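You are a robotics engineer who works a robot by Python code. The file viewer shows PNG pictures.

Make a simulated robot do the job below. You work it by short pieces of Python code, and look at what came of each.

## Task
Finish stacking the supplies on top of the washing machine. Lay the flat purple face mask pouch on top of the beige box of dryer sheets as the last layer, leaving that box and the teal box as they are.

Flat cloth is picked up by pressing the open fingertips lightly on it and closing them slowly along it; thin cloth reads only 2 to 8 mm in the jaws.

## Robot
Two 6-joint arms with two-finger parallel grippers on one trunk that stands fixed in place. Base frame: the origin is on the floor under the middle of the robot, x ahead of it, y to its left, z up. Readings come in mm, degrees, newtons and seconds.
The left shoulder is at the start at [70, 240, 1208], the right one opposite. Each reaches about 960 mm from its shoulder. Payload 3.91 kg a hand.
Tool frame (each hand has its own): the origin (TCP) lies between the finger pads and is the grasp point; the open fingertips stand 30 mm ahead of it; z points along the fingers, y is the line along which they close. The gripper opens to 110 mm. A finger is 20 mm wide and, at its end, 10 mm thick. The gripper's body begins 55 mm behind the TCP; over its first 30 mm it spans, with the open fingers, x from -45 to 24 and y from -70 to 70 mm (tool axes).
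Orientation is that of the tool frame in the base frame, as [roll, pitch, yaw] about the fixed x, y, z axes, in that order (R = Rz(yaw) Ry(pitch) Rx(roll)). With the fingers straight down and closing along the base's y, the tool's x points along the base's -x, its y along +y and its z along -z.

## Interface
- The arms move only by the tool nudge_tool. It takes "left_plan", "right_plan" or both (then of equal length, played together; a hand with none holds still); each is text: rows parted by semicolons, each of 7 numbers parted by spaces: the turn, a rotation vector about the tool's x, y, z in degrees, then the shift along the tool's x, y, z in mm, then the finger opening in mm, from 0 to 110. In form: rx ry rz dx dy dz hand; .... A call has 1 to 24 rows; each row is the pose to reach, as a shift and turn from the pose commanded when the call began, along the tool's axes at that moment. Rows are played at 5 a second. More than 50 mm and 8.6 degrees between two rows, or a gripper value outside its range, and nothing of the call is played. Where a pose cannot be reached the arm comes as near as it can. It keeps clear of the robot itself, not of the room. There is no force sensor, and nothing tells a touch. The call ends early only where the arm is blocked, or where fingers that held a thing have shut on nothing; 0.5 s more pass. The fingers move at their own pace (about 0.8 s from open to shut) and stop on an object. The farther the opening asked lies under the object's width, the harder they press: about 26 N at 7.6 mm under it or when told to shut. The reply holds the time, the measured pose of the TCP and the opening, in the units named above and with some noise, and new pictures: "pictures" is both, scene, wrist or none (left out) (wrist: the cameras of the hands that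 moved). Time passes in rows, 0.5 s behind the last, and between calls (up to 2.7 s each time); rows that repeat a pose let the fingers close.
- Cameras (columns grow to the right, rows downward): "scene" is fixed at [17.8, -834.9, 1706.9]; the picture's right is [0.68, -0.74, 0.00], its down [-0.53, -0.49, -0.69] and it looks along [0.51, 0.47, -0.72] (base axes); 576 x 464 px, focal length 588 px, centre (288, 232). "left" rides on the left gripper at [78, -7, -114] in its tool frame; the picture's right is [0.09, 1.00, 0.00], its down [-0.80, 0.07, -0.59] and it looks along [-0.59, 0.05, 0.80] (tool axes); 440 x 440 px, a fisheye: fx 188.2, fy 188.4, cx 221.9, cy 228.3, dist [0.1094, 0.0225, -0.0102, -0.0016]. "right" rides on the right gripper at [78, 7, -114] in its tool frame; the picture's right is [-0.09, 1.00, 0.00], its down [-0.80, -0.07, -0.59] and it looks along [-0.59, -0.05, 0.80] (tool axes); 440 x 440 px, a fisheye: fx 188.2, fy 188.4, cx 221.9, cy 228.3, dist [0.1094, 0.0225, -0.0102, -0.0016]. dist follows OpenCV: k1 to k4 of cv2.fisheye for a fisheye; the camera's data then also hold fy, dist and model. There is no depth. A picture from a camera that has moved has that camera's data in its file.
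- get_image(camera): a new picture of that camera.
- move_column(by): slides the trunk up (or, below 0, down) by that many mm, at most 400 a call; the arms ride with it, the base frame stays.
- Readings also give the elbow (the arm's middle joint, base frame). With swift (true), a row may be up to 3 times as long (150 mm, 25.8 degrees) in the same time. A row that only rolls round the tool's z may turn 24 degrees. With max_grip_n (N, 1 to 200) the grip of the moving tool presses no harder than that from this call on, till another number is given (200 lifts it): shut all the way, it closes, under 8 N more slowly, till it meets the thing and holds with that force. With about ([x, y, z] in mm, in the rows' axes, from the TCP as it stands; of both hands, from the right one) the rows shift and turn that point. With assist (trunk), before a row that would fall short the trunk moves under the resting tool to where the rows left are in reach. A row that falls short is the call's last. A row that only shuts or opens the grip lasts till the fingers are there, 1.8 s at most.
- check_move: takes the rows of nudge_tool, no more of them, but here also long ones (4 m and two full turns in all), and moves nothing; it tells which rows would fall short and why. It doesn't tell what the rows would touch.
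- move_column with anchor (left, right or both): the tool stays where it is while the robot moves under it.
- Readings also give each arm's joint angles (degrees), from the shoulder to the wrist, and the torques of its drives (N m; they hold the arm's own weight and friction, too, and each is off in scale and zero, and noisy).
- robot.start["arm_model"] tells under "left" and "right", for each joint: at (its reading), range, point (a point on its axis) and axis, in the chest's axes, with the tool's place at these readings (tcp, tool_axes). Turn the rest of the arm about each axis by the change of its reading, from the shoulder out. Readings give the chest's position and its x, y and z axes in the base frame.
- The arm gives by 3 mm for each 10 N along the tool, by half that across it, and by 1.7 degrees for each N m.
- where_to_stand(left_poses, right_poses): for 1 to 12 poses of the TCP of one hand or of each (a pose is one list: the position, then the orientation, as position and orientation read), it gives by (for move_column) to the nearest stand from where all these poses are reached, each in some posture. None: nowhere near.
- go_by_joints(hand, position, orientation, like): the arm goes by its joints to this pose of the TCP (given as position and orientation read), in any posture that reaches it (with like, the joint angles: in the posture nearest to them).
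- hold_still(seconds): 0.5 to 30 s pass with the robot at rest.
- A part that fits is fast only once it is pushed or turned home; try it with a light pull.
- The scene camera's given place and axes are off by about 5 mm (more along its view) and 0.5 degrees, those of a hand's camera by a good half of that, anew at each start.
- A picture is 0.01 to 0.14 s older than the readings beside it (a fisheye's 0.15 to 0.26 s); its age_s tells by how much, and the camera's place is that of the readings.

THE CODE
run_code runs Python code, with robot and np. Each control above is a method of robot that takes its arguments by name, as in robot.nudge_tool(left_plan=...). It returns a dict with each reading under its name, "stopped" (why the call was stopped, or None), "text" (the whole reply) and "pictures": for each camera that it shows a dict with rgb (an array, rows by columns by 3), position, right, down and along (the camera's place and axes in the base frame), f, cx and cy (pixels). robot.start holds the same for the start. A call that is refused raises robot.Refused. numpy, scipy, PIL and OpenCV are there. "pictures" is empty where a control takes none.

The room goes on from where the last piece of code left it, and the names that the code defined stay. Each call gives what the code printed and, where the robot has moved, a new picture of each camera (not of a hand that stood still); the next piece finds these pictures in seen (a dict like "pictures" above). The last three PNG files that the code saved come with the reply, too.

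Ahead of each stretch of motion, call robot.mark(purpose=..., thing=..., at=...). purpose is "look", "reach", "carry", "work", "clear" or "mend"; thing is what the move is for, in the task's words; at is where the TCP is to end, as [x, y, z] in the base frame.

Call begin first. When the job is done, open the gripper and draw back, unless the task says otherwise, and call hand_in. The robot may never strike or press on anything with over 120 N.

Request:
begin()

```text
The code runs in /workdir/runs/start0.
time: 0.0
left_position: [358.5, 239.0, 665.6]
left_orientation: [180.0, 0.0, 180.0]
left_grip_width: 110.1
left_joint angles: [-12.7, 0.4, 0.0, 114.1, 0.6, -101.3, 0.2]
left_joint torques: [2.8, 0.19, -0.1, 8.55, -0.01, -0.16, -0.07]
left_elbow: [0.5, 241.4, 802.9]
right_position: [299.2, -404.3, 1188.9]
right_orientation: [-180.0, 0.0, 180.0]
right_grip_width: 110.4
right_joint angles: [30.8, 101.6, 0.0, 136.5, -60.0, 103.1, -133.2]
right_joint torques: [3.99, 14.73, -0.29, -4.27, 0.0, -0.2, -0.08]
right_elbow: [48.9, -642.3, 1287.4]
trunk travel left (down, up): [-703.0, 237.0]
chest position: [5.1, -4.1, 1209.2]
chest axes: [[1.0, 0.0002, -0.0034], [-0.0002, 1.0, 0.0038], [0.0034, -0.0038, 1.0]]
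at 0 s; pictures: scene, right, left
```

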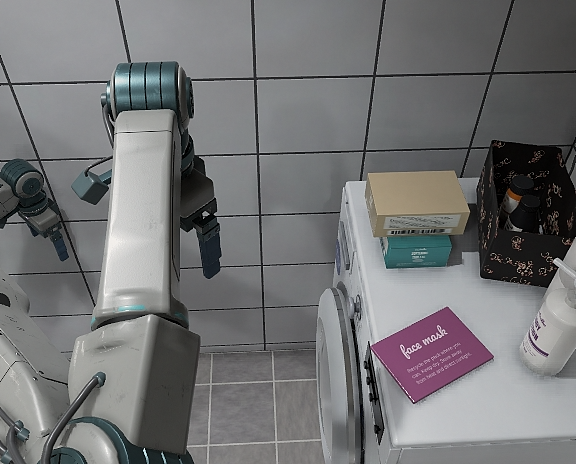

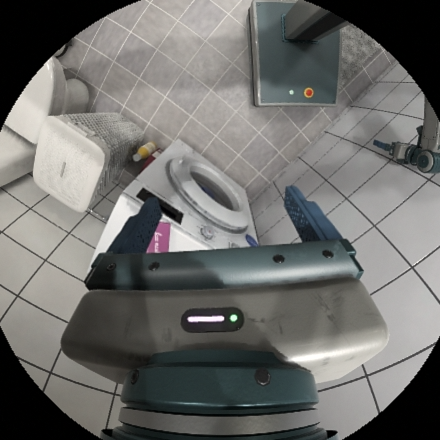

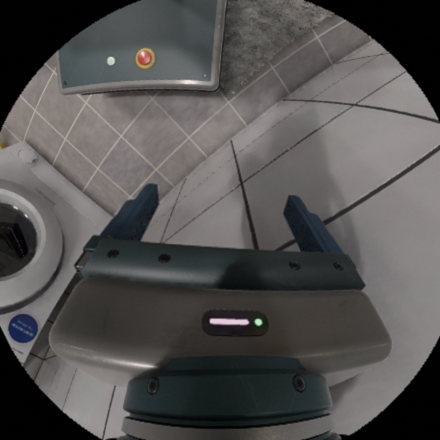

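```python
import cv2, json
from PIL import Image
S=robot.start
print(S.keys())
print(json.dumps(S['arm_model'],default=str))
for k,p in S['pictures'].items():
    print(k,{a:b for a,b in p.items() if a!='rgb'})
sc=S['pictures']['scene']
def crop(p,box,s,name):
    im=Image.fromarray(p['rgb']).crop(box)
    im=im.resize((im.width*s,im.height*s),Image.BICUBIC); im.save(name)
crop(sc,(316,130,576,464),4,'a.png')
crop(sc,(350,290,510,420),7,'b.png')
crop(S['pictures']['right'],(80,120,280,280),6,'c.png')
```

```text
dict_keys(['stopped', 'text', 'time', 'left_position', 'left_orientation', 'left_grip_width', 'left_joint angles', 'left_joint torques', 'left_elbow', 'right_position', 'right_orientation', 'right_grip_width', 'right_joint angles', 'right_joint torques', 'right_elbow', 'trunk travel left (down, up)', 'chest position', 'chest axes', 'pictures', 'arm_model'])
{"left": {"at": [-12.68, 0.45, 0.0, 114.14, 0.61, -101.33, 0.21], "range": [[-66.0, 170.0], [-23.0, 147.0], [0.0, 0.0], [2.0, 144.0], [-164.0, 164.0], [-115.0, 115.0], [-172.0, 172.0]], "point": [[65.9, 170.3, -1.7], [65.9, 244.5, -2.0], [39.4, 245.0, -122.1], [-3.2, 246.2, -406.6], [113.7, 246.0, -403.0], [353.5, 245.4, -353.5], [353.8, 245.0, -408.5]], "axis": [[0.0, -1.0, 0.0038], [0.9764, -0.0008, -0.2162], [0.0, 0.0, 0.0], [-0.0017, -1.0, -0.0039], [-0.9794, 0.0024, -0.202], [-0.0038, -1.0, 0.0065], [-0.0056, 0.0065, 1.0]], "slides": [false, false, false, false, false, false, false], "tcp": [354.5, 244.2, -543.5], "tool_axes": [[-1.0, 0.0, -0.0056], [0.0001, 1.0, -0.0065], [0.0056, -0.0065, -1.0]]}, "right": {"at": [30.75, 101.6, 0.0, 136.46, -60.04, 103.13, -133.24], "range": [[-66.0, 170.0], [-23.0, 147.0], [0.0, 0.0], [2.0, 144.0], [-164.0, 164.0], [-115.0, 115.0], [-172.0, 172.0]], "point": [[65.9, -161.3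, -0.5], [65.9, -235.5, -0.2], [53.2, -355.9, 21.5], [40.7, -636.8, 82.3], [128.4, -568.3, 118.3], [291.4, -394.3, 173.7], [291.7, -394.7, 118.7]], "axis": [[0.0, -1.0, 0.0038], [-0.8576, -0.0019, -0.5142], [0.0, 0.0, 0.0], [-0.5037, 0.2042, 0.8394], [0.6657, 0.711, 0.2266], [-0.7285, 0.685, -0.0089], [0.0061, -0.0066, -1.0]], "slides": [false, false, false, false, false, false, false], "tcp": [292.5, -395.5, -16.3], "tool_axes": [[-1.0, -0.0001, -0.0061], [-0.0001, 1.0, -0.0066], [0.0061, -0.0066, -1.0]]}}
scene {'position': array([  17.8, -834.9, 1706.9]), 'right': array([ 0.6761, -0.7368,  0.    ]), 'down': array([-0.5342, -0.4902, -0.6887]), 'along': array([ 0.5075,  0.4657, -0.725 ]), 'f': 588.3, 'cx': 288.0, 'cy': 232.0, 'age_s': 0.097}
right {'position': array([ 223.6, -398.4, 1302.4]), 'right': array([0.0886, 0.996 , 0.002 ]), 'down': array([ 0.8009, -0.0724,  0.5945]), 'along': array([ 0.5923, -0.0511, -0.8041]), 'f': 188.2, 'cx': 221.9, 'cy': 228.3, 'fy': 188.4, 'dist': array([ 0.1094,  0.0225, -0.0102, -0.0016]), 'model': 'fisheye', 'age_s': 0.233}
left {'position': array([281. , 232.2, 779.5]), 'right': array([-0.0881,  0.9961,  0.001 ]), 'down': array([0.8014, 0.0703, 0.5939]), 'along': array([ 0.5915,  0.0531, -0.8045]), 'f': 188.2, 'cx': 221.9, 'cy': 228.3, 'fy': 188.4, 'dist': array([ 0.1094,  0.0225, -0.0102, -0.0016]), 'model': 'fisheye', 'age_s': 0.208}
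at 0 s; pictures: a.png, b.png, c.png
```

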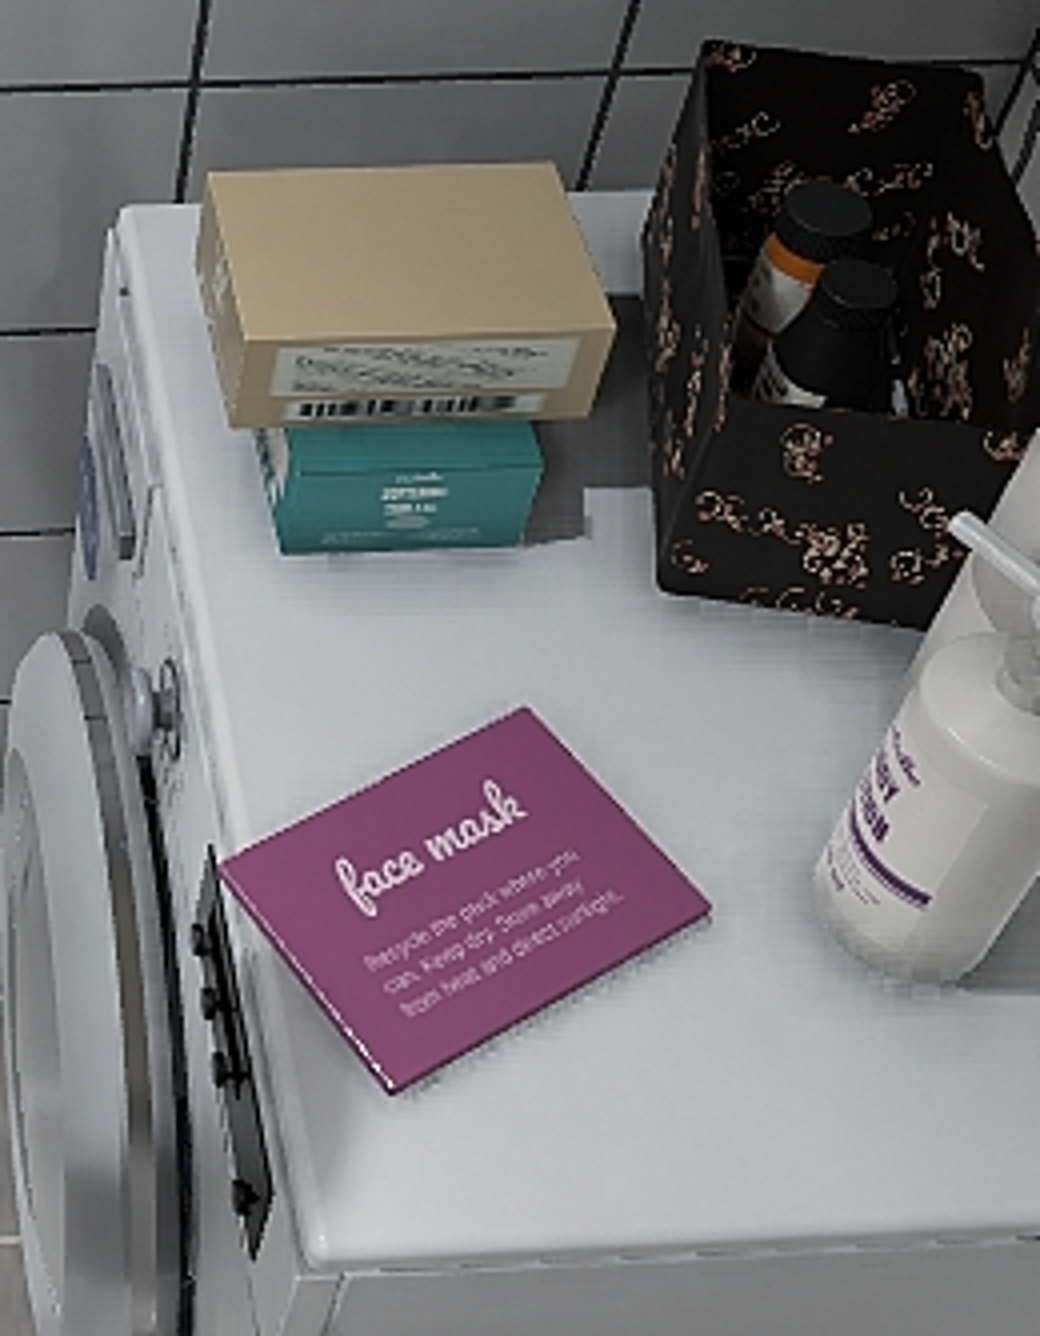

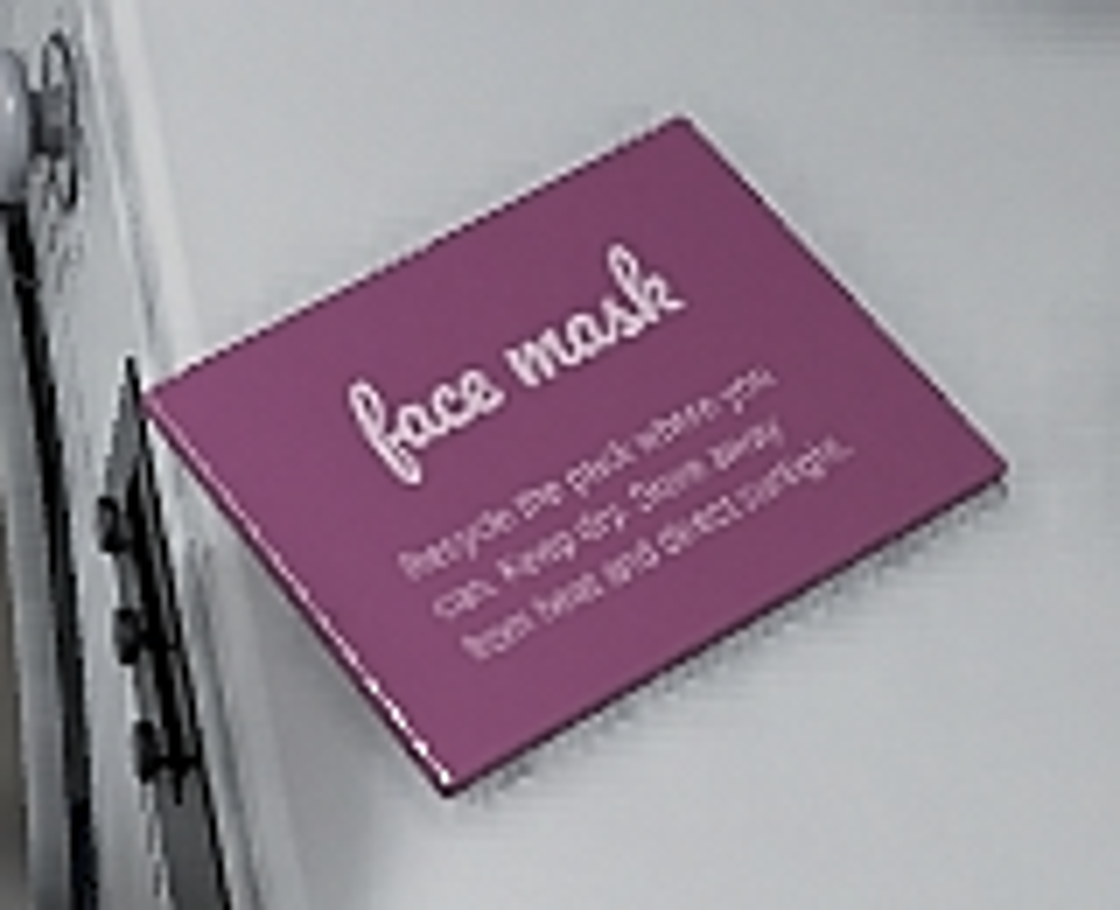

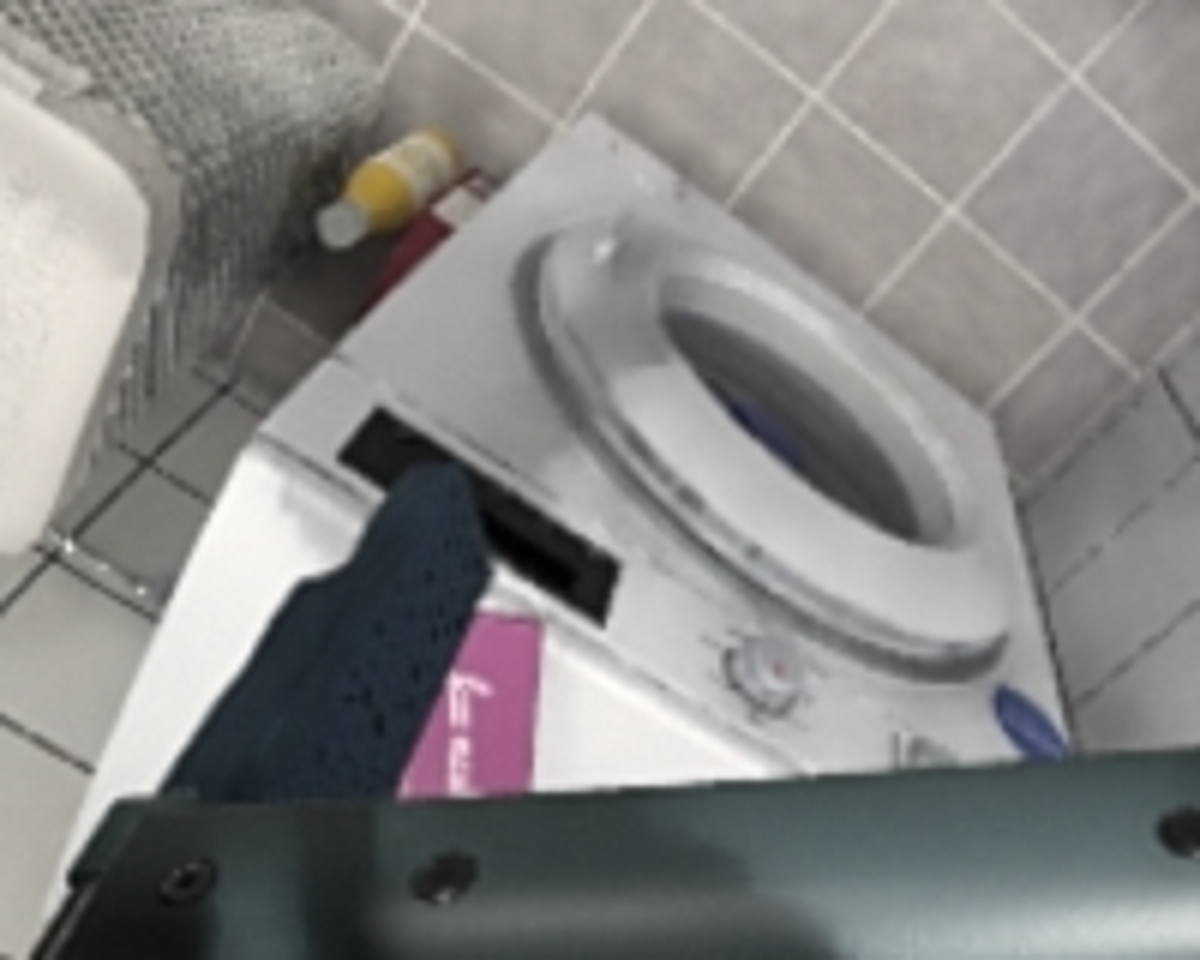

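```python
from scipy.spatial.transform import Rotation as Rot
np.set_printoptions(precision=1,suppress=True)
def ray(p,uv):
    u,v=uv
    if p.get('model')=='fisheye':
        x=(u-p['cx'])/p['f']; y=(v-p['cy'])/p['fy']; td=np.hypot(x,y); k=p['dist']; t=td
        for _ in range(30):
            f=t*(1+k[0]*t**2+k[1]*t**4+k[2]*t**6+k[3]*t**8)-td
            df=1+3*k[0]*t**2+5*k[1]*t**4+7*k[2]*t**6+9*k[3]*t**8
            t-=f/df
        c=np.array([np.sin(t)*x/max(td,1e-9),np.sin(t)*y/max(td,1e-9),np.cos(t)])
    else:
        c=np.array([(u-p['cx'])/p['f'],(v-p['cy'])/p['f'],1.])
    d=c[0]*np.array(p['right'])+c[1]*np.array(p['down'])+c[2]*np.array(p['along'])
    return np.array(p['position'],float),d/np.linalg.norm(d)
def proj(p,X):
    d=np.array(X,float)-p['position']; c=np.array([d@p['right'],d@p['down'],d@p['along']])
    if p.get('model')=='fisheye':
        r=np.hypot(c[0],c[1]); t=np.arctan2(r,c[2]); k=p['dist']
        td=t*(1+k[0]*t**2+k[1]*t**4+k[2]*t**6+k[3]*t**8)
        return np.array([p['cx']+p['f']*td*c[0]/r,p['cy']+p['fy']*td*c[1]/r])
    return np.array([p['cx']+p['f']*c[0]/c[2],p['cy']+p['f']*c[1]/c[2]])
def onz(p,uv,z):
    o,d=ray(p,uv); return o+d*(z-o[2])/d[2]
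def tri(*obs):
    A=np.zeros((3,3));b=np.zeros(3);rs=[ray(*o) for o in obs]
    for o,d in rs:
        M=np.eye(3)-np.outer(d,d);A+=M;b+=M@o
    X=np.linalg.solve(A,b)
    return X,[round(float(np.linalg.norm(np.cross(X-o,d))),1) for o,d in rs]
r0=S['pictures']['right']; l0=S['pictures']['left']
print(tri((sc,(369.8,346.9)),(r0,(169.8,222.5))))
print(tri((sc,(393.5,444.5)),(r0,(121.2,193.7))))
print('knob',tri((sc,(316+135/4,130+710/4)),(r0,(80+775/6,120+668/6))))
pc=[(369.8,346.9),(446.9,305.8),(493.5,356.1),(413.5,401.6)]
for z in (840,855,870):
    P=[onz(sc,c,z) for c in pc]; print(z,P,[np.linalg.norm(P[i]-P[(i+1)%4]) for i in range(4)])
a=lambda x,y:(316+x/4-.5,130+y/4-.5)
for n,c in dict(w0=a(312,1260),w1=a(122,208),w2=a(1030,1230),t0=a(281,553),t1=a(523,545),bot=a(910,980),bask=a(660,590)).items(): print(n,onz(sc,c,850))
for z in (940,960,980):
    P=[onz(sc,c,z) for c in [a(208,172),a(553,162),a(615,324),a(245,340)]]; print(z,P,[np.linalg.norm(P[i]-P[(i+1)%4]) for i in range(4)])
```

```text
(array([ 507.3, -572.5,  866.4]), [2.9, 2.9])
(array([ 406.8, -696.9,  849. ]), [4.6, 4.6])
knob (array([ 587.6, -473.3,  809.5]), [6.2, 6.2])
840 [array([ 519.2, -565.1,  840. ]), array([ 683.5, -615.7,  840. ]), array([ 646.3, -730.4,  840. ]), array([ 485., -678.,  840.])] [np.float64(171.88647501846006), np.float64(120.59843303784004), np.float64(169.63925159057302), np.float64(117.94741871962697)]
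855 [array([ 510.6, -569.8,  855. ]), array([ 672. , -619.5,  855. ]), array([ 635.5, -732.2,  855. ]), array([ 476.9, -680.7,  855. ])] [np.float64(168.91231753169467), np.float64(118.51171427492895), np.float64(166.70397788673338), np.float64(115.90657054706453)]
870 [array([ 501.9, -574.4,  870. ]), array([ 660.5, -623.3,  870. ]), array([ 624.6, -734. ,  870. ]), array([ 468.8, -683.4,  870. ])] [np.float64(165.9381600449293), np.float64(116.4249955120179), np.float64(163.7687041828936), np.float64(113.8657223745021)]
w0 [ 401.3 -697.2  850. ]
w1 [ 815.7 -274.9  850. ]
w2 [ 594. -890.  850.]
t0 [ 674.1 -484.6  850. ]
t1 [ 756.1 -566.6  850. ]
bot [ 662.7 -808.4  850. ]
bask [ 775.7 -628.7  850. ]
940 [array([ 781.8, -348.4,  940. ]), array([ 904.4, -470.8,  940. ]), array([ 823.6, -553.7,  940. ]), array([ 698.6, -433.1,  940. ])] [np.float64(173.2104125818313), np.float64(115.8120563720698), np.float64(173.7209748076498), np.float64(118.74254340387532)]
960 [array([ 761.9, -361.1,  960. ]), array([ 881.3, -480.3,  960. ]), array([ 802.6, -561. ,  960. ]), array([ 680.8, -443.6,  960. ])] [np.float64(168.69325486682726), np.float64(112.79179150384535), np.float64(169.19050213043906), np.float64(115.64585430741226)]
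980 [array([ 742. , -373.8,  980. ]), array([ 858.2, -489.8,  980. ]), array([ 781.6, -568.4,  980. ]), array([ 663.1, -454. ,  980. ])] [np.float64(164.17609715182306), np.float64(109.77152663562076), np.float64(164.66002945322825), np.float64(112.54916521094923)]
at 0 s; pictures: none, as the robot has not moved
```

```python
from scipy.optimize import least_squares
AM=S['arm_model']['right']; CP=np.array(S['chest position']); CA=np.array(S['chest axes']).T
def fk(q,pts=False):
    R=np.eye(3);t=np.zeros(3);P=[]
    for i in range(7):
        ax=np.array(AM['axis'][i]);p=np.array(AM['point'][i]);P.append(CP+CA@(R@p+t))
        if np.linalg.norm(ax)<.5: continue
        Ri=Rot.from_rotvec(ax/np.linalg.norm(ax)*np.radians(q[i]-AM['at'][i])).as_matrix()
        t=t+R@(p-Ri@p);R=R@Ri
    pos=CP+CA@(R@np.array(AM['tcp'])+t);Rt=CA@R@np.array(AM['tool_axes']).T
    return (pos,Rt,P) if pts else (pos,Rt)
idx=[0,1,3,4,5,6];rg=np.array(AM['range'])[idx]
def ik(pos,R,q0):
    def f(x):
        q=np.zeros(7);q[idx]=x;p,Rt=fk(q)
        return np.r_[p-pos,300*Rot.from_matrix(Rt@R.T).as_rotvec()]
    s=least_squares(f,np.clip(np.array(q0,float)[idx],rg[:,0]+.01,rg[:,1]-.01),bounds=(rg[:,0],rg[:,1]))
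    q=np.zeros(7);q[idx]=s.x;return q,np.linalg.norm(s.fun)
q0=S['right_joint angles'];print(fk(q0)[0])
Z=np.array([0,0,1.])
def hd(yaw): return np.array([np.cos(np.radians(yaw)),np.sin(np.radians(yaw)),0])
def Rzy(z,y): return np.c_[np.cross(y,z),y,z]
def Rdown(yaw): return Rzy(-Z,hd(yaw+90))
def Rside(yaw,s): return Rzy(hd(yaw),s*Z)
def interp(p0,R0,p1,R1,t): return p0+(p1-p0)*t, R0@Rot.from_rotvec(t*Rot.from_matrix(R0.T@R1).as_rotvec()).as_matrix()
def sim(ws,q):
    p,R=fk(q)
    for p1,R1 in ws:
        p1=np.array(p1,float);me=0
        for t in np.linspace(0,1,9)[1:]:
            q,e=ik(*interp(p,R,p1,R1,t),q);me=max(me,e)
        print('  ',p1,q,round(me,1),'elbow',fk(q,True)[2][3]);p,R=p1,R1
for off,s in ((0,1),(0,-1),(-90,1),(90,-1)):
    print(off,s)
    sim([((570,-650,885),Rdown(-17+off)),((535,-615,885),Rdown(-44+off)),((465,-548,853),Rside(-44,s)),((700,-385,970),Rside(-44,s))],q0)
```

```text
[ 297.5 -399.2 1190.5]
0 1
   [ 570. -650.  885.] [  28.4   49.1    0.    74.5 -135.9  106.1 -172. ] 25.6 elbow [ 216.6 -549.4  981.3]
   [ 535. -615.  885.] [  23.4   50.8    0.    81.2 -131.7  107.7 -143.1] 9.7 elbow [ 192.6 -557.2  978. ]
   [ 465. -548.  853.] [ -66.   138.7    0.   121.8 -164.    95.4   77.6] 163.5 elbow [ 360.5 -510.3 1314.8]
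   [ 700. -385.  970.] [ -53.3  147.     0.   114.  -164.    74.7   69.5] 174.3 elbow [ 358.7 -462.8 1397.4]
0 -1
   [ 570. -650.  885.] [  28.4   49.1    0.    74.5 -135.9  106.1 -172. ] 25.6 elbow [ 216.6 -549.4  981.3]
   [ 535. -615.  885.] [  23.4   50.8    0.    81.2 -131.7  107.7 -143.1] 9.7 elbow [ 192.6 -557.2  978. ]
   [ 465. -548.  853.] [ -66.   138.7    0.   121.8 -164.    95.5 -102.4] 112.3 elbow [ 360.5 -510.2 1314.8]
   [ 700. -385.  970.] [ -53.3  147.     0.   114.  -164.    74.7 -110.5] 174.3 elbow [ 358.6 -462.8 1397.5]
-90 1
   [ 570. -650.  885.] [  32.7   47.1    0.    68.5 -139.9  107.1  -89.3] 13.2 elbow [ 238.9 -539.8  983.9]
   [ 535. -615.  885.] [  23.4   50.8    0.    81.3 -131.7  107.7  -53.1] 0.0 elbow [ 192.5 -557.2  978. ]
   [ 465. -548.  853.] [ -66.   138.7    0.   121.8 -164.    95.4   77.6] 112.4 elbow [ 360.5 -510.3 1314.8]
   [ 700. -385.  970.] [ -53.3  147.     0.   114.  -164.    74.7   69.5] 174.3 elbow [ 358.7 -462.8 1397.4]
90 -1
   [ 570. -650.  885.] [ -63.5  129.8    0.    90.9 -129.6   11.5 -172. ] 161.1 elbow [ 314.8 -554.6 1306.8]
   [ 535. -615.  885.] [ -53.7  128.1    0.   100.4 -101.7   27.4 -172. ] 156.8 elbow [ 286.8 -562.2 1341.4]
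   [ 465. -548.  853.] [ -66.   138.7    0.   121.8 -164.    95.5 -102.4] 112.3 elbow [ 360.5 -510.2 1314.8]
   [ 700. -385.  970.] [ -53.3  147.     0.   114.  -164.    74.7 -110.5] 174.3 elbow [ 358.6 -462.8 1397.5]
at 0 s; pictures: none, as the robot has not moved
```

```python
rng=np.random.default_rng(0)
def allik(p,R,n=25):
    out=[]
    for _ in range(n):
        q=np.zeros(7);q[idx]=rng.uniform(rg[:,0],rg[:,1])
        q,e=ik(np.array(p,float),R,q)
        if e<1 and not any(np.abs(q-o).max()<2 for o in out): out.append(q)
    return out
for dz in (0,-150):
  print('trunk',dz)
  for n,p,R in [('down',(570,-650,885),Rdown(-17)),('down2',(535,-615,885),Rdown(-44)),('side',(465,-548,853),Rside(-44,1)),('side17',(450,-590,853),Rside(-17,1)),('place',(700,-385,970),Rside(-44,1))]:
    print(n,[(q,fk(q,True)[2][3]+dz*Z) for q in allik(np.array(p)-dz*Z,R,12)])
```

```text
trunk 0
down [(array([  32.7,   47.1,    0. ,   68.5,   40.1, -107.1,    0.7]), array([ 238.9, -539.8,  984. ]))]
down2 [(array([  23.4,   50.8,    0. ,   81.2,   48.3, -107.7,   36.9]), array([ 192.5, -557.3,  978.1])), (array([ -55.4,  129.2,    0. ,   81.2,  -42.5,   40.7, -146.5]), array([ 295.8, -557.2, 1338.6])), (array([  23.4,   50.8,    0. ,   81.2, -131.7,  107.7, -143.1]), array([ 192.6, -557.2,  978. ]))]
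side [(array([-20.2,  35.8,   0. , 110.7, 121.3,  56. ,   3.7]), array([ -24.8, -479.4,  888.8]))]
side17 [(array([-37.6,  61.4,   0. , 105. , 105. ,  42.5,  46.6]), array([ -32.9, -599.5, 1040.1])), (array([ -37.7,   61.4,    0. ,  105. ,  -75. ,  -42.5, -133.3]), array([ -32.7, -599.7, 1040.5]))]
place [(array([ 20.1,   2. ,   0. ,  95.8, 116.3,  49.9, -35. ]), array([ 231. , -253.5,  830.1])), (array([ 20.1,   2. ,   0. ,  95.9, -63.7, -49.9, 145.1]), array([ 230.9, -253.7,  830.1]))]
trunk -150
down [(array([-42.4, 130.4,   0. ,  72.2, 139.6, -60.3,   1.5]), array([ 264.9, -552. , 1240.4]))]
down2 [(array([ -33.7,  125.9,    0. ,   84.7,  -51.5,   59.6, -141. ]), array([ 220.9, -571.9, 1246.6])), (array([-33.6, 125.8,   0. ,  84.7, 128.5, -59.6,  39. ]), array([ 220.7, -572. , 1246.5]))]
side [(array([-21.4,  61.1,   0. , 128.5, 144.6,  77. ,   0.3]), array([  17.7, -598.5,  866. ]))]
side17 []
place [(array([ 31.7,   2.3,   0. , 105.4, -50.8, -61.2, 123.3]), array([ 303.4, -256.2,  719.9])), (array([ 31.7,   2.3,   0. , 105.4, 129.2,  61.1, -56.7]), array([ 303.5, -256. ,  720. ]))]
at 0 s; pictures: none, as the robot has not moved
```

```python
def RofO(o): return Rot.from_euler('xyz',o,degrees=True).as_matrix()
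def OofR(R): return [float(x) for x in Rot.from_matrix(R).as_euler('xyz',degrees=True)]
cmd={'p':np.array(S['right_position']),'R':RofO(S['right_orientation']),'g':110.}
def rows(poses):
    out=[]
    for p,R,g in poses:
        rv=Rot.from_matrix(cmd['R'].T@R).as_rotvec(degrees=True);d=cmd['R'].T@(np.array(p)-cmd['p'])
        out.append(' '.join('%.2f'%x for x in [*rv,*d,g]))
    return '; '.join(out)
def seg(p1,R1,g1,n,start=None,ease=True):
    p0,R0,g0=start or (cmd['p'],cmd['R'],cmd['g']);out=[]
    for i in range(1,n+1):
        t=i/n
        if ease: t=.5*t+.5*(3*t*t-2*t**3)
        out.append((*interp(np.array(p0,float),R0,np.array(p1,float),R1,t),g0+(g1-g0)*t))
    return out
def show(r):
    for k in ('time','stopped','right_position','right_orientation','right_grip_width','right_joint angles','right_joint torques','right_elbow','chest position'): print(k,r.get(k))
def play(poses,**kw):
    r=robot.nudge_tool(right_plan=rows(poses),**kw)
    cmd.update(p=np.array(poses[-1][0]),R=poses[-1][1],g=poses[-1][2]);show(r);return r
ps=seg((570,-651,975),Rdown(-107),70,14)
ps2=ps+seg((570,-651,883),Rdown(-107),70,3,ps[-1]); ps2+=seg((540,-620,883),Rdown(-134),70,5,ps2[-1])
print(robot.check_move(right_plan=rows(ps2))['text'])
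q=np.array(q0)
for p,R,g in ps2:
    q,e=ik(p,R,q);print(p,q,round(e,1))
for z in (1000,1050,1080): print('nozzle',onz(sc,(554,260),z))
def jpath(qa,qb):
    for t in np.linspace(0,1,9):
        p,R,P=fk(np.array(qa)*(1-t)+np.array(qb)*t,True);print('   ',p,R[:,2],P[3])
qs,_=ik(np.array([420,-500,900]),Rside(-44,-1),[-20,36,0,111,-59,-56,4]);print(qs)
qa,_=ik(np.array([530,-610,940]),Rdown(-134),[-55,129,0,81,-42,40,-56]);print(qa);jpath(qa,qs)
qa,_=ik(np.array([530,-610,940]),Rdown(-134),[23,50,0,81,-132,107,-56]);print(qa);jpath(qa,qs)
```

```text
right hand would fall short: row 2, 3, 4, 5, 6 (row 2: joint 5 at its end (1 is at the shoulder); short by 12.0 mm and 3.0 degrees; another posture of the arm reaches the last pose; with assist the robot looks for a place from which the rows are in reach)
[ 310.8 -414.9 1179.7] [  33.9   90.     0.   134.3  -64.8  113.8 -125.8] 3.0
[ 326.  -428.8 1167.7] [  30.3   90.     0.   131.9  -68.6  112.7 -123.3] 6.4
[ 344.2 -445.3 1153.4] [  26.2   90.     0.   128.9  -72.8  110.9 -120.3] 8.7
[ 364.7 -464.  1137.1] [  21.9   90.     0.   125.2  -76.9  108.7 -116.8] 9.0
[ 387.  -484.3 1119.5] [  17.7   90.     0.   121.1  -80.6  105.8 -112.9] 6.6
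[ 410.5 -505.7 1101. ] [  13.7   90.     0.   116.8  -83.7  102.3 -108.6] 1.0
[ 434.6 -527.6 1082. ] [  -1.   103.7    0.   111.5  -77.6   84.1 -105.5] 0.0
[ 458.7 -549.6 1062.9] [ -10.9  110.8    0.   105.7  -72.8   73.9 -101.7] 0.0
[ 482.2 -571.  1044.4] [-19.6 116.2   0.   99.6 -67.3  66.4 -98.2] 0.0
[ 504.5 -591.3 1026.8] [-27.4 120.5   0.   93.4 -61.1  60.9 -95.5] 0.0
[ 525.  -610.  1010.5] [-34.4 124.    0.   87.3 -54.5  57.2 -93.5] 0.0
[ 543.2 -626.5  996.2] [-40.5 126.9   0.   81.4 -48.   55.  -92. ] 0.0
[ 558.4 -640.4  984.2] [-45.6 129.    0.   76.1 -42.2  54.  -91. ] 0.0
[ 570. -651.  975.] [-49.6 130.6   0.   71.7 -37.6  53.7 -90.2] 0.0
[ 570.  -651.   947.7] [-53.3 131.    0.   71.1 -35.5  50.8 -91.4] 0.0
[ 570.  -651.   910.3] [-58.8 132.    0.   69.6 -31.7  47.1 -93.7] 0.0
[ 570. -651.  883.] [-63.  132.9   0.   68.2 -28.3  44.6 -95.8] 0.0
[ 565.4 -646.3  883. ] [-61.9 132.5   0.   70.  -30.   43.9 -90.2] 0.0
[ 558.7 -639.3  883. ] [-60.5 131.8   0.   72.6 -32.6  42.9 -81.9] 0.0
[ 551.3 -631.7  883. ] [-58.9 131.1   0.   75.4 -35.6  42.  -72.6] 0.0
[ 544.6 -624.7  883. ] [-57.6 130.4   0.   77.8 -38.3  41.3 -64.2] 0.0
[ 540. -620.  883.] [-56.7 129.9   0.   79.4 -40.2  40.8 -58.4] 0.0
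nozzle [ 752.7 -733.  1000. ]
nozzle [ 700.7 -740.2 1050. ]
nozzle [ 669.5 -744.5 1080. ]
[-26.6  35.5   0.  124.7 -57.3 -63.3  -3. ]
[-45.5 126.4   0.   85.2 -50.   47.5 -51.2]
    [ 530. -610.  940.] [ 0.  0. -1.] [ 258.6 -569.7 1364. ]
    [ 518.  -602.5  897.7] [ 0.2  0.1 -1. ] [ 204.2 -611.1 1320.6]
    [ 512.2 -584.5  869.4] [ 0.5  0.2 -0.8] [ 149.4 -638.  1268. ]
    [ 509.9 -562.5  856.5] [ 0.7  0.2 -0.7] [  97.  -649.2 1208.2]
    [ 507.2 -542.   857.3] [ 0.9  0.2 -0.5] [  49.3 -644.4 1143.7]
    [ 499.6 -526.5  867.6] [ 1.   0.  -0.3] [   8.4 -623.7 1077.6]
    [ 483.5 -516.3  881.8] [ 1.  -0.2 -0.1] [ -24.  -588.  1012.8]
    [ 456.8 -509.1  894.2] [ 0.9 -0.5  0. ] [ -47.  -538.6  952.7]
    [ 420. -500.  900.] [ 0.7 -0.7  0. ] [ -60.3 -477.5  900.2]
[  26.2   53.6    0.    85.2 -128.1  113.3  -50.2]
    [ 530. -610.  940.] [ 0.  0. -1.] [ 196.6 -569.7  998.7]
    [ 578.5 -543.9  905.5] [ 0.3  0.2 -0.9] [ 176.  -559.8  973.5]
    [ 608.1 -473.6  898.1] [ 0.6  0.4 -0.7] [ 151.2 -549.4  950.9]
    [ 617.9 -417.6  913.3] [ 0.8  0.5 -0.5] [ 122.5 -538.5  931.4]
    [ 610.8 -389.8  939.3] [ 0.9  0.5 -0.1] [  90.3 -527.2  915.7]
    [ 589.1 -394.4  960.5] [1.  0.3 0.1] [  55.3 -515.4  904.3]
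    [ 552.4 -424.7  963. ] [ 1.  -0.   0.2] [  18.1 -503.2  897.7]
    [ 497.3 -465.8  941.1] [ 0.9 -0.4  0.2] [ -20.7 -490.5  896.3]
    [ 420. -500.  900.] [ 0.7 -0.7  0. ] [ -60.3 -477.5  900.2]
at 0 s; pictures: scene
```

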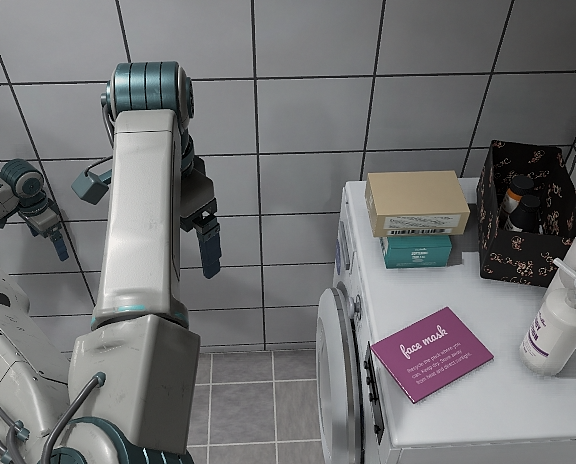

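```python
qh,e=ik(np.array([562,-645,985]),Rdown(-107),[-49.6,130.6,0,71.7,-37.6,53.7,-90.2]);print(qh,e);jpath(q0,qh)
def avg(cam,n=6):
    ps=[robot.get_image(camera=cam)['pictures'][cam] for _ in range(n)]
    p=dict(ps[-1]);p['rgb']=np.mean([x['rgb'].astype(float) for x in ps],0).round().astype(np.uint8)
    for k in ('position','right','down','along'): p[k]=np.mean([x[k] for x in ps],0)
    return p
def overlay(p,box,s,name,polys=(),gamma=1):
    im=(255*(p['rgb']/255.)**gamma).astype(np.uint8)
    im=np.array(Image.fromarray(im).crop(box).resize(((box[2]-box[0])*s,(box[3]-box[1])*s),Image.BICUBIC))
    for P in polys:
        uv=np.array([(proj(p,X)+.5-box[:2])*s for X in P]).round().astype(np.int32)
        cv2.polylines(im,[uv],True,(0,255,0),1)
        for c in uv: cv2.circle(im,tuple(int(x) for x in c),2,(255,0,0),-1)
    Image.fromarray(im).save(name)
def tips(p,R,g): return [[p+R@np.array([x,s*(g/2+y),30]) for x,y in ((-10,0),(10,0),(10,10),(-10,10))] for s in (1,-1)]
overlay(sc,(170,190,250,300),8,'a.png',tips(cmd['p'],cmd['R'],110),.6)
overlay(r0,(100,160,340,280),5,'b.png',tips(cmd['p'],cmd['R'],110),.6)
```

```text
[-46.5 129.4   0.   74.6 -40.9  54.3 -87.6] 3.069345493234126e-13
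    [ 297.5 -399.2 1190.5] [ 0. -0. -1.] [  46.1 -641.2 1288.9]
    [ 330.1 -412.1 1181. ] [-0.1  0.1 -1. ] [  51.4 -635.5 1314.5]
    [ 365.8 -431.6 1165.5] [-0.1  0.2 -1. ] [  64.8 -628.3 1339.7]
    [ 402.5 -457.6 1143.9] [-0.1  0.2 -1. ] [  86.3 -619.6 1362.2]
    [ 438.4 -489.5 1117. ] [-0.1  0.3 -1. ] [ 115.1 -609.6 1380.1]
    [ 472.3 -526.2 1086.2] [-0.1  0.2 -1. ] [ 150.  -598.2 1391.3]
    [ 503.9 -566.  1053.2] [-0.1  0.2 -1. ] [ 189.4 -585.5 1394.5]
    [ 533.5 -606.5 1019.2] [-0.   0.1 -1. ] [ 231.4 -571.5 1388.5]
    [ 562. -645.  985.] [ 0.  0. -1.] [ 273.7 -556.3 1372.6]
at 0 s; pictures: a.png, b.png
```

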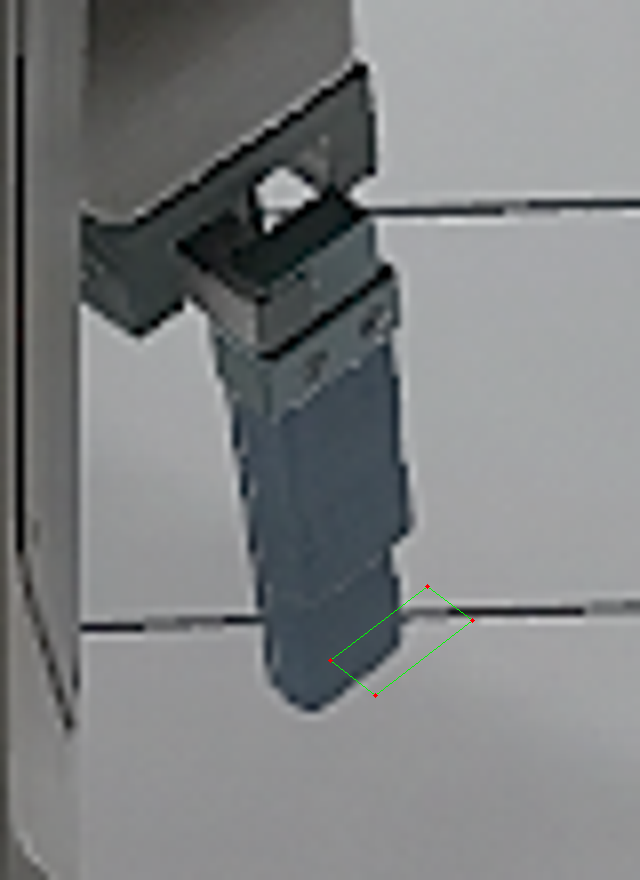

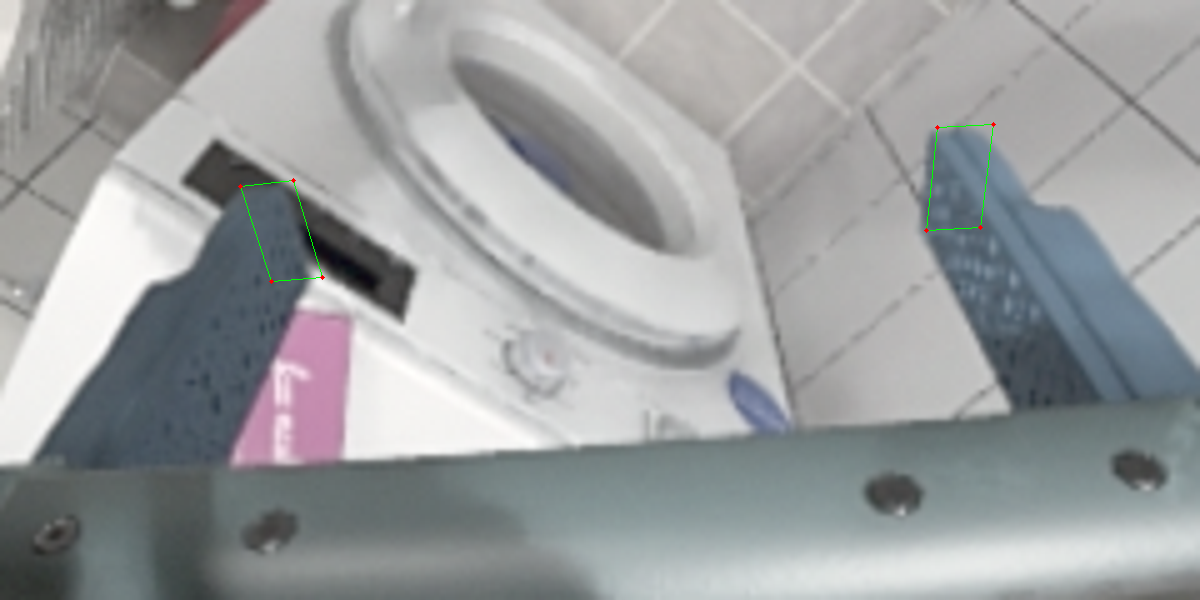

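```python
sc0=avg('scene');r0a=avg('right')
robot.mark(purpose='reach',thing='purple face mask pouch',at=[562,-645,985])
r=robot.go_by_joints(hand='right',position=[562,-645,985],orientation=OofR(Rdown(-107)),like=[float(x) for x in qh]);show(r)
cmd.update(p=np.array([562,-645,985.]),R=Rdown(-107));rd1=r
sc1=avg('scene');r1=avg('right')
overlay(r1,(0,0,440,300),3,'a.png',tips(np.array(r['right_position']),RofO(r['right_orientation']),110))
overlay(sc1,(316,130,576,464),4,'b.png',tips(np.array(r['right_position']),RofO(r['right_orientation']),110))
```

```text
time 4.6
stopped None
right_position [562.5, -645.1, 985.8]
right_orientation [180.0, 0.0, 73.2]
right_grip_width 110.4
right_joint angles [-45.0, 129.0, 0.0, 76.2, -42.6, 54.2, -86.2]
right_joint torques [17.33, 13.48, -0.06, -5.06, -0.07, -0.27, -0.02]
right_elbow [266.8, -559.6, 1376.9]
chest position [5.3, -4.8, 1207.9]
at 5 s; pictures: scene, right, a.png, b.png
```

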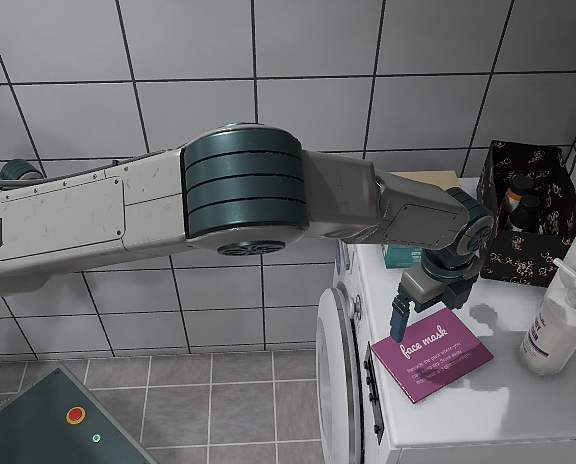

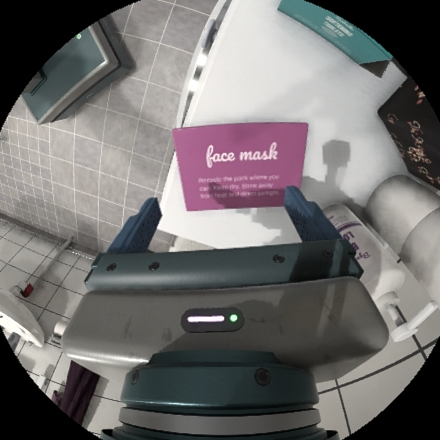

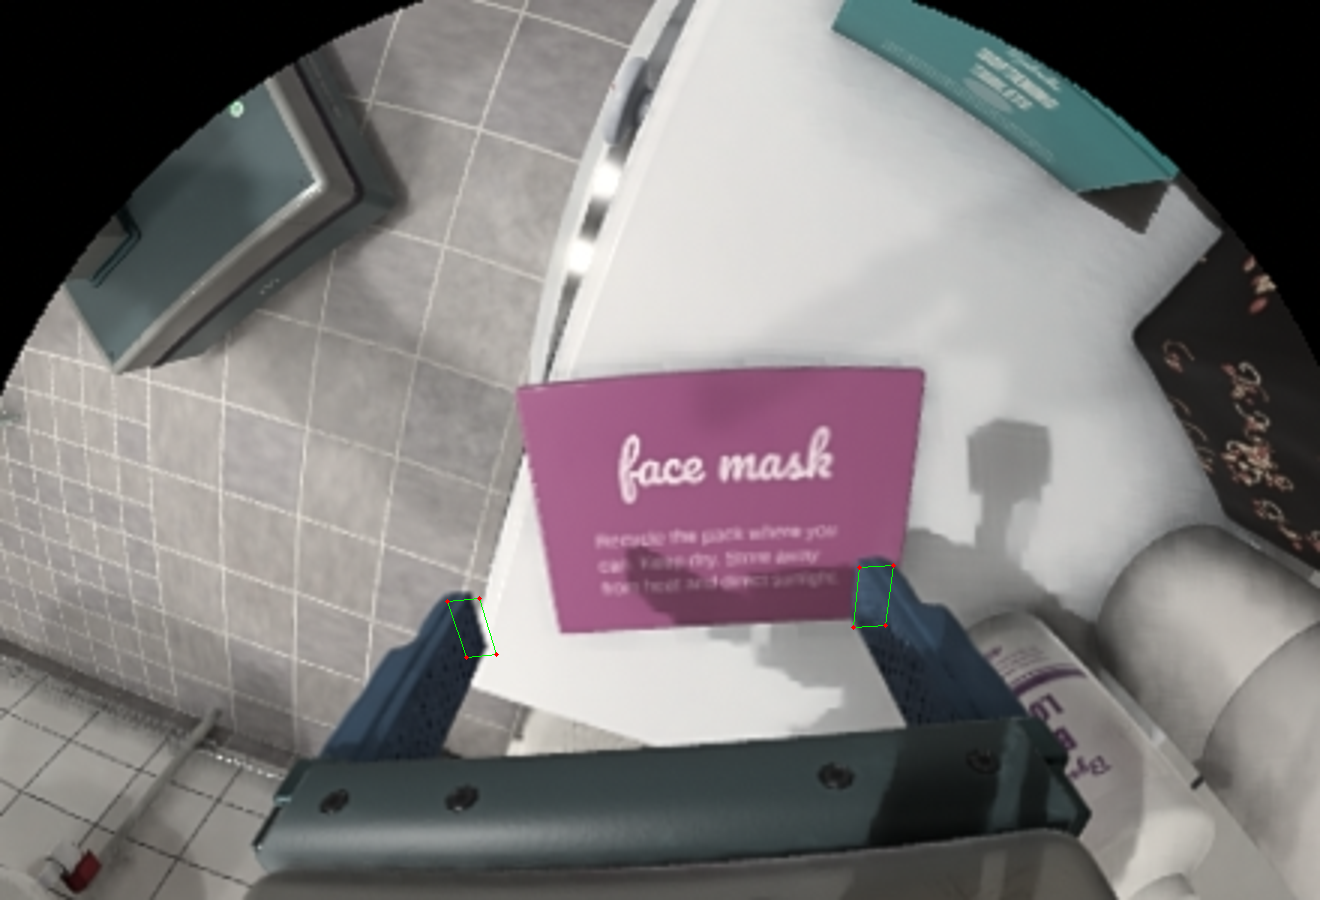

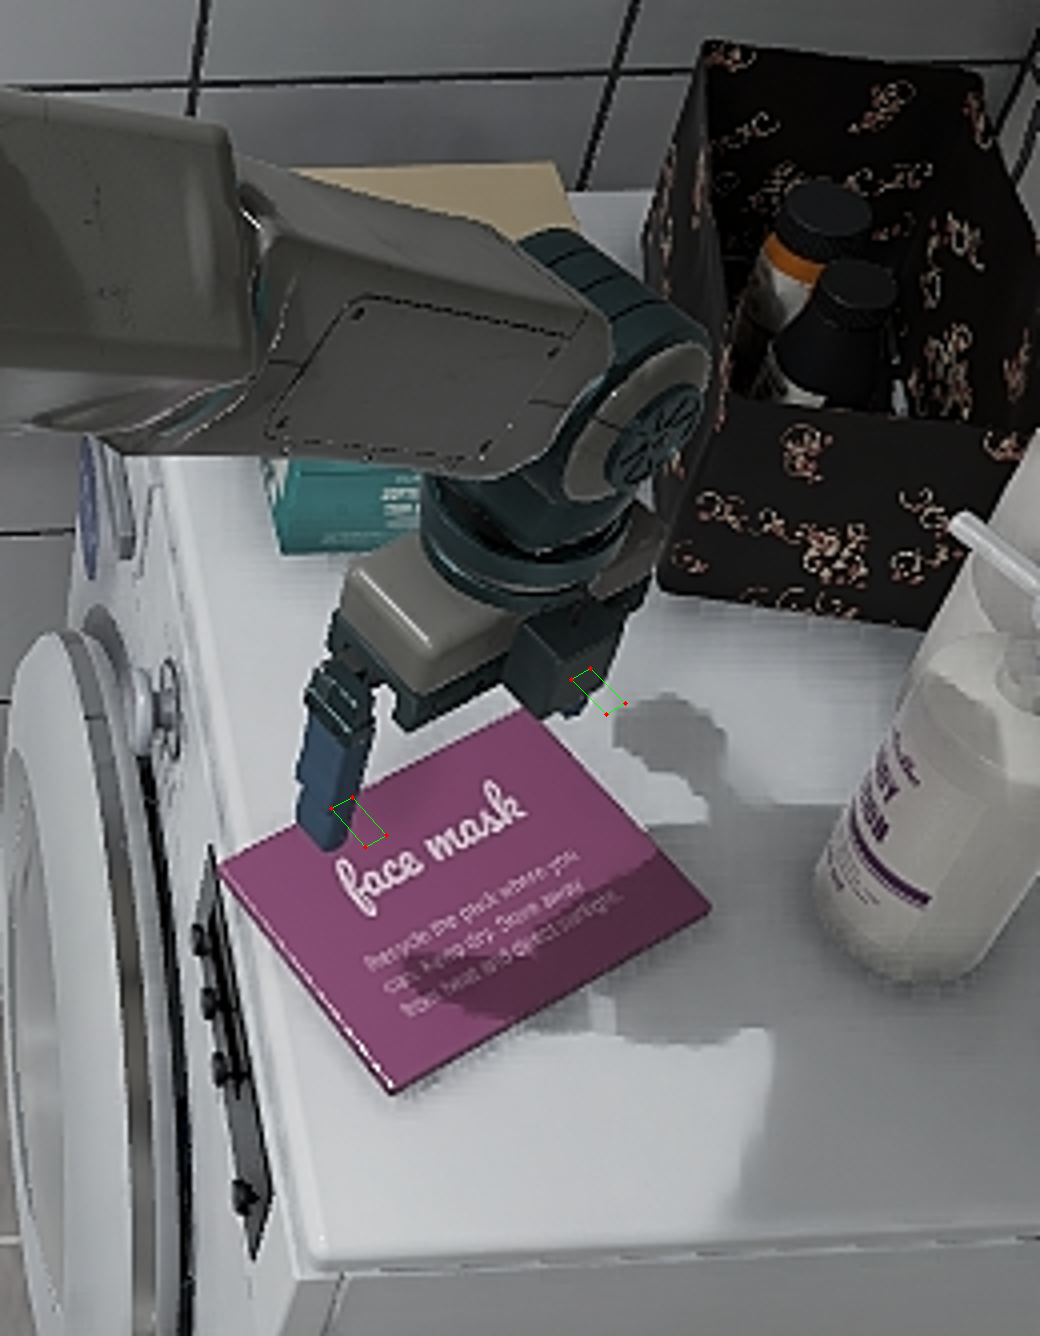

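```python
g=robot.get_image(camera='right');print(g.keys());print(g['text'][:600])
for i in range(3):
    p=robot.get_image(camera='right')['pictures']['right'];print(p['position'],p['along']*100,p['cx'],p['cy'])
Rc_t=None
def camR(p): return np.c_[p['right'],p['down'],p['along']]
for rd,p in ((S,r0),(S,r0a),(rd1,r1)):
    R=RofO(rd['right_orientation']);print(R.T@(p['position']-rd['right_position']),100*(R.T@camR(p)).ravel())
overlay(r1,(130,100,330,240),6,'a.png',gamma=.8)
overlay(r0a,(110,130,330,270),6,'b.png',gamma=.8)
overlay(sc0,(340,160,500,290),7,'c.png')
```

```text
dict_keys(['stopped', 'text', 'taken', 'pictures'])
taken
[ 591.3 -571.2 1100.2] [-22.  -55.1 -80.5] 221.9 228.3
[ 591.3 -571.2 1100.2] [-22.  -55.1 -80.5] 221.9 228.3
[ 591.3 -571.2 1100.2] [-22.  -55.1 -80.5] 221.9 228.3
[  75.6    5.9 -113.5] [ -8.9 -80.1 -59.2  99.6  -7.2  -5.1  -0.2 -59.5  80.4]
[  75.6    5.9 -113.5] [ -8.9 -80.1 -59.2  99.6  -7.2  -5.1  -0.2 -59.5  80.4]
[  79.1    6.2 -114.4] [ -8.8 -80.1 -59.2  99.6  -7.2  -5.1  -0.2 -59.4  80.5]
at 5 s; pictures: a.png, b.png, c.png
```

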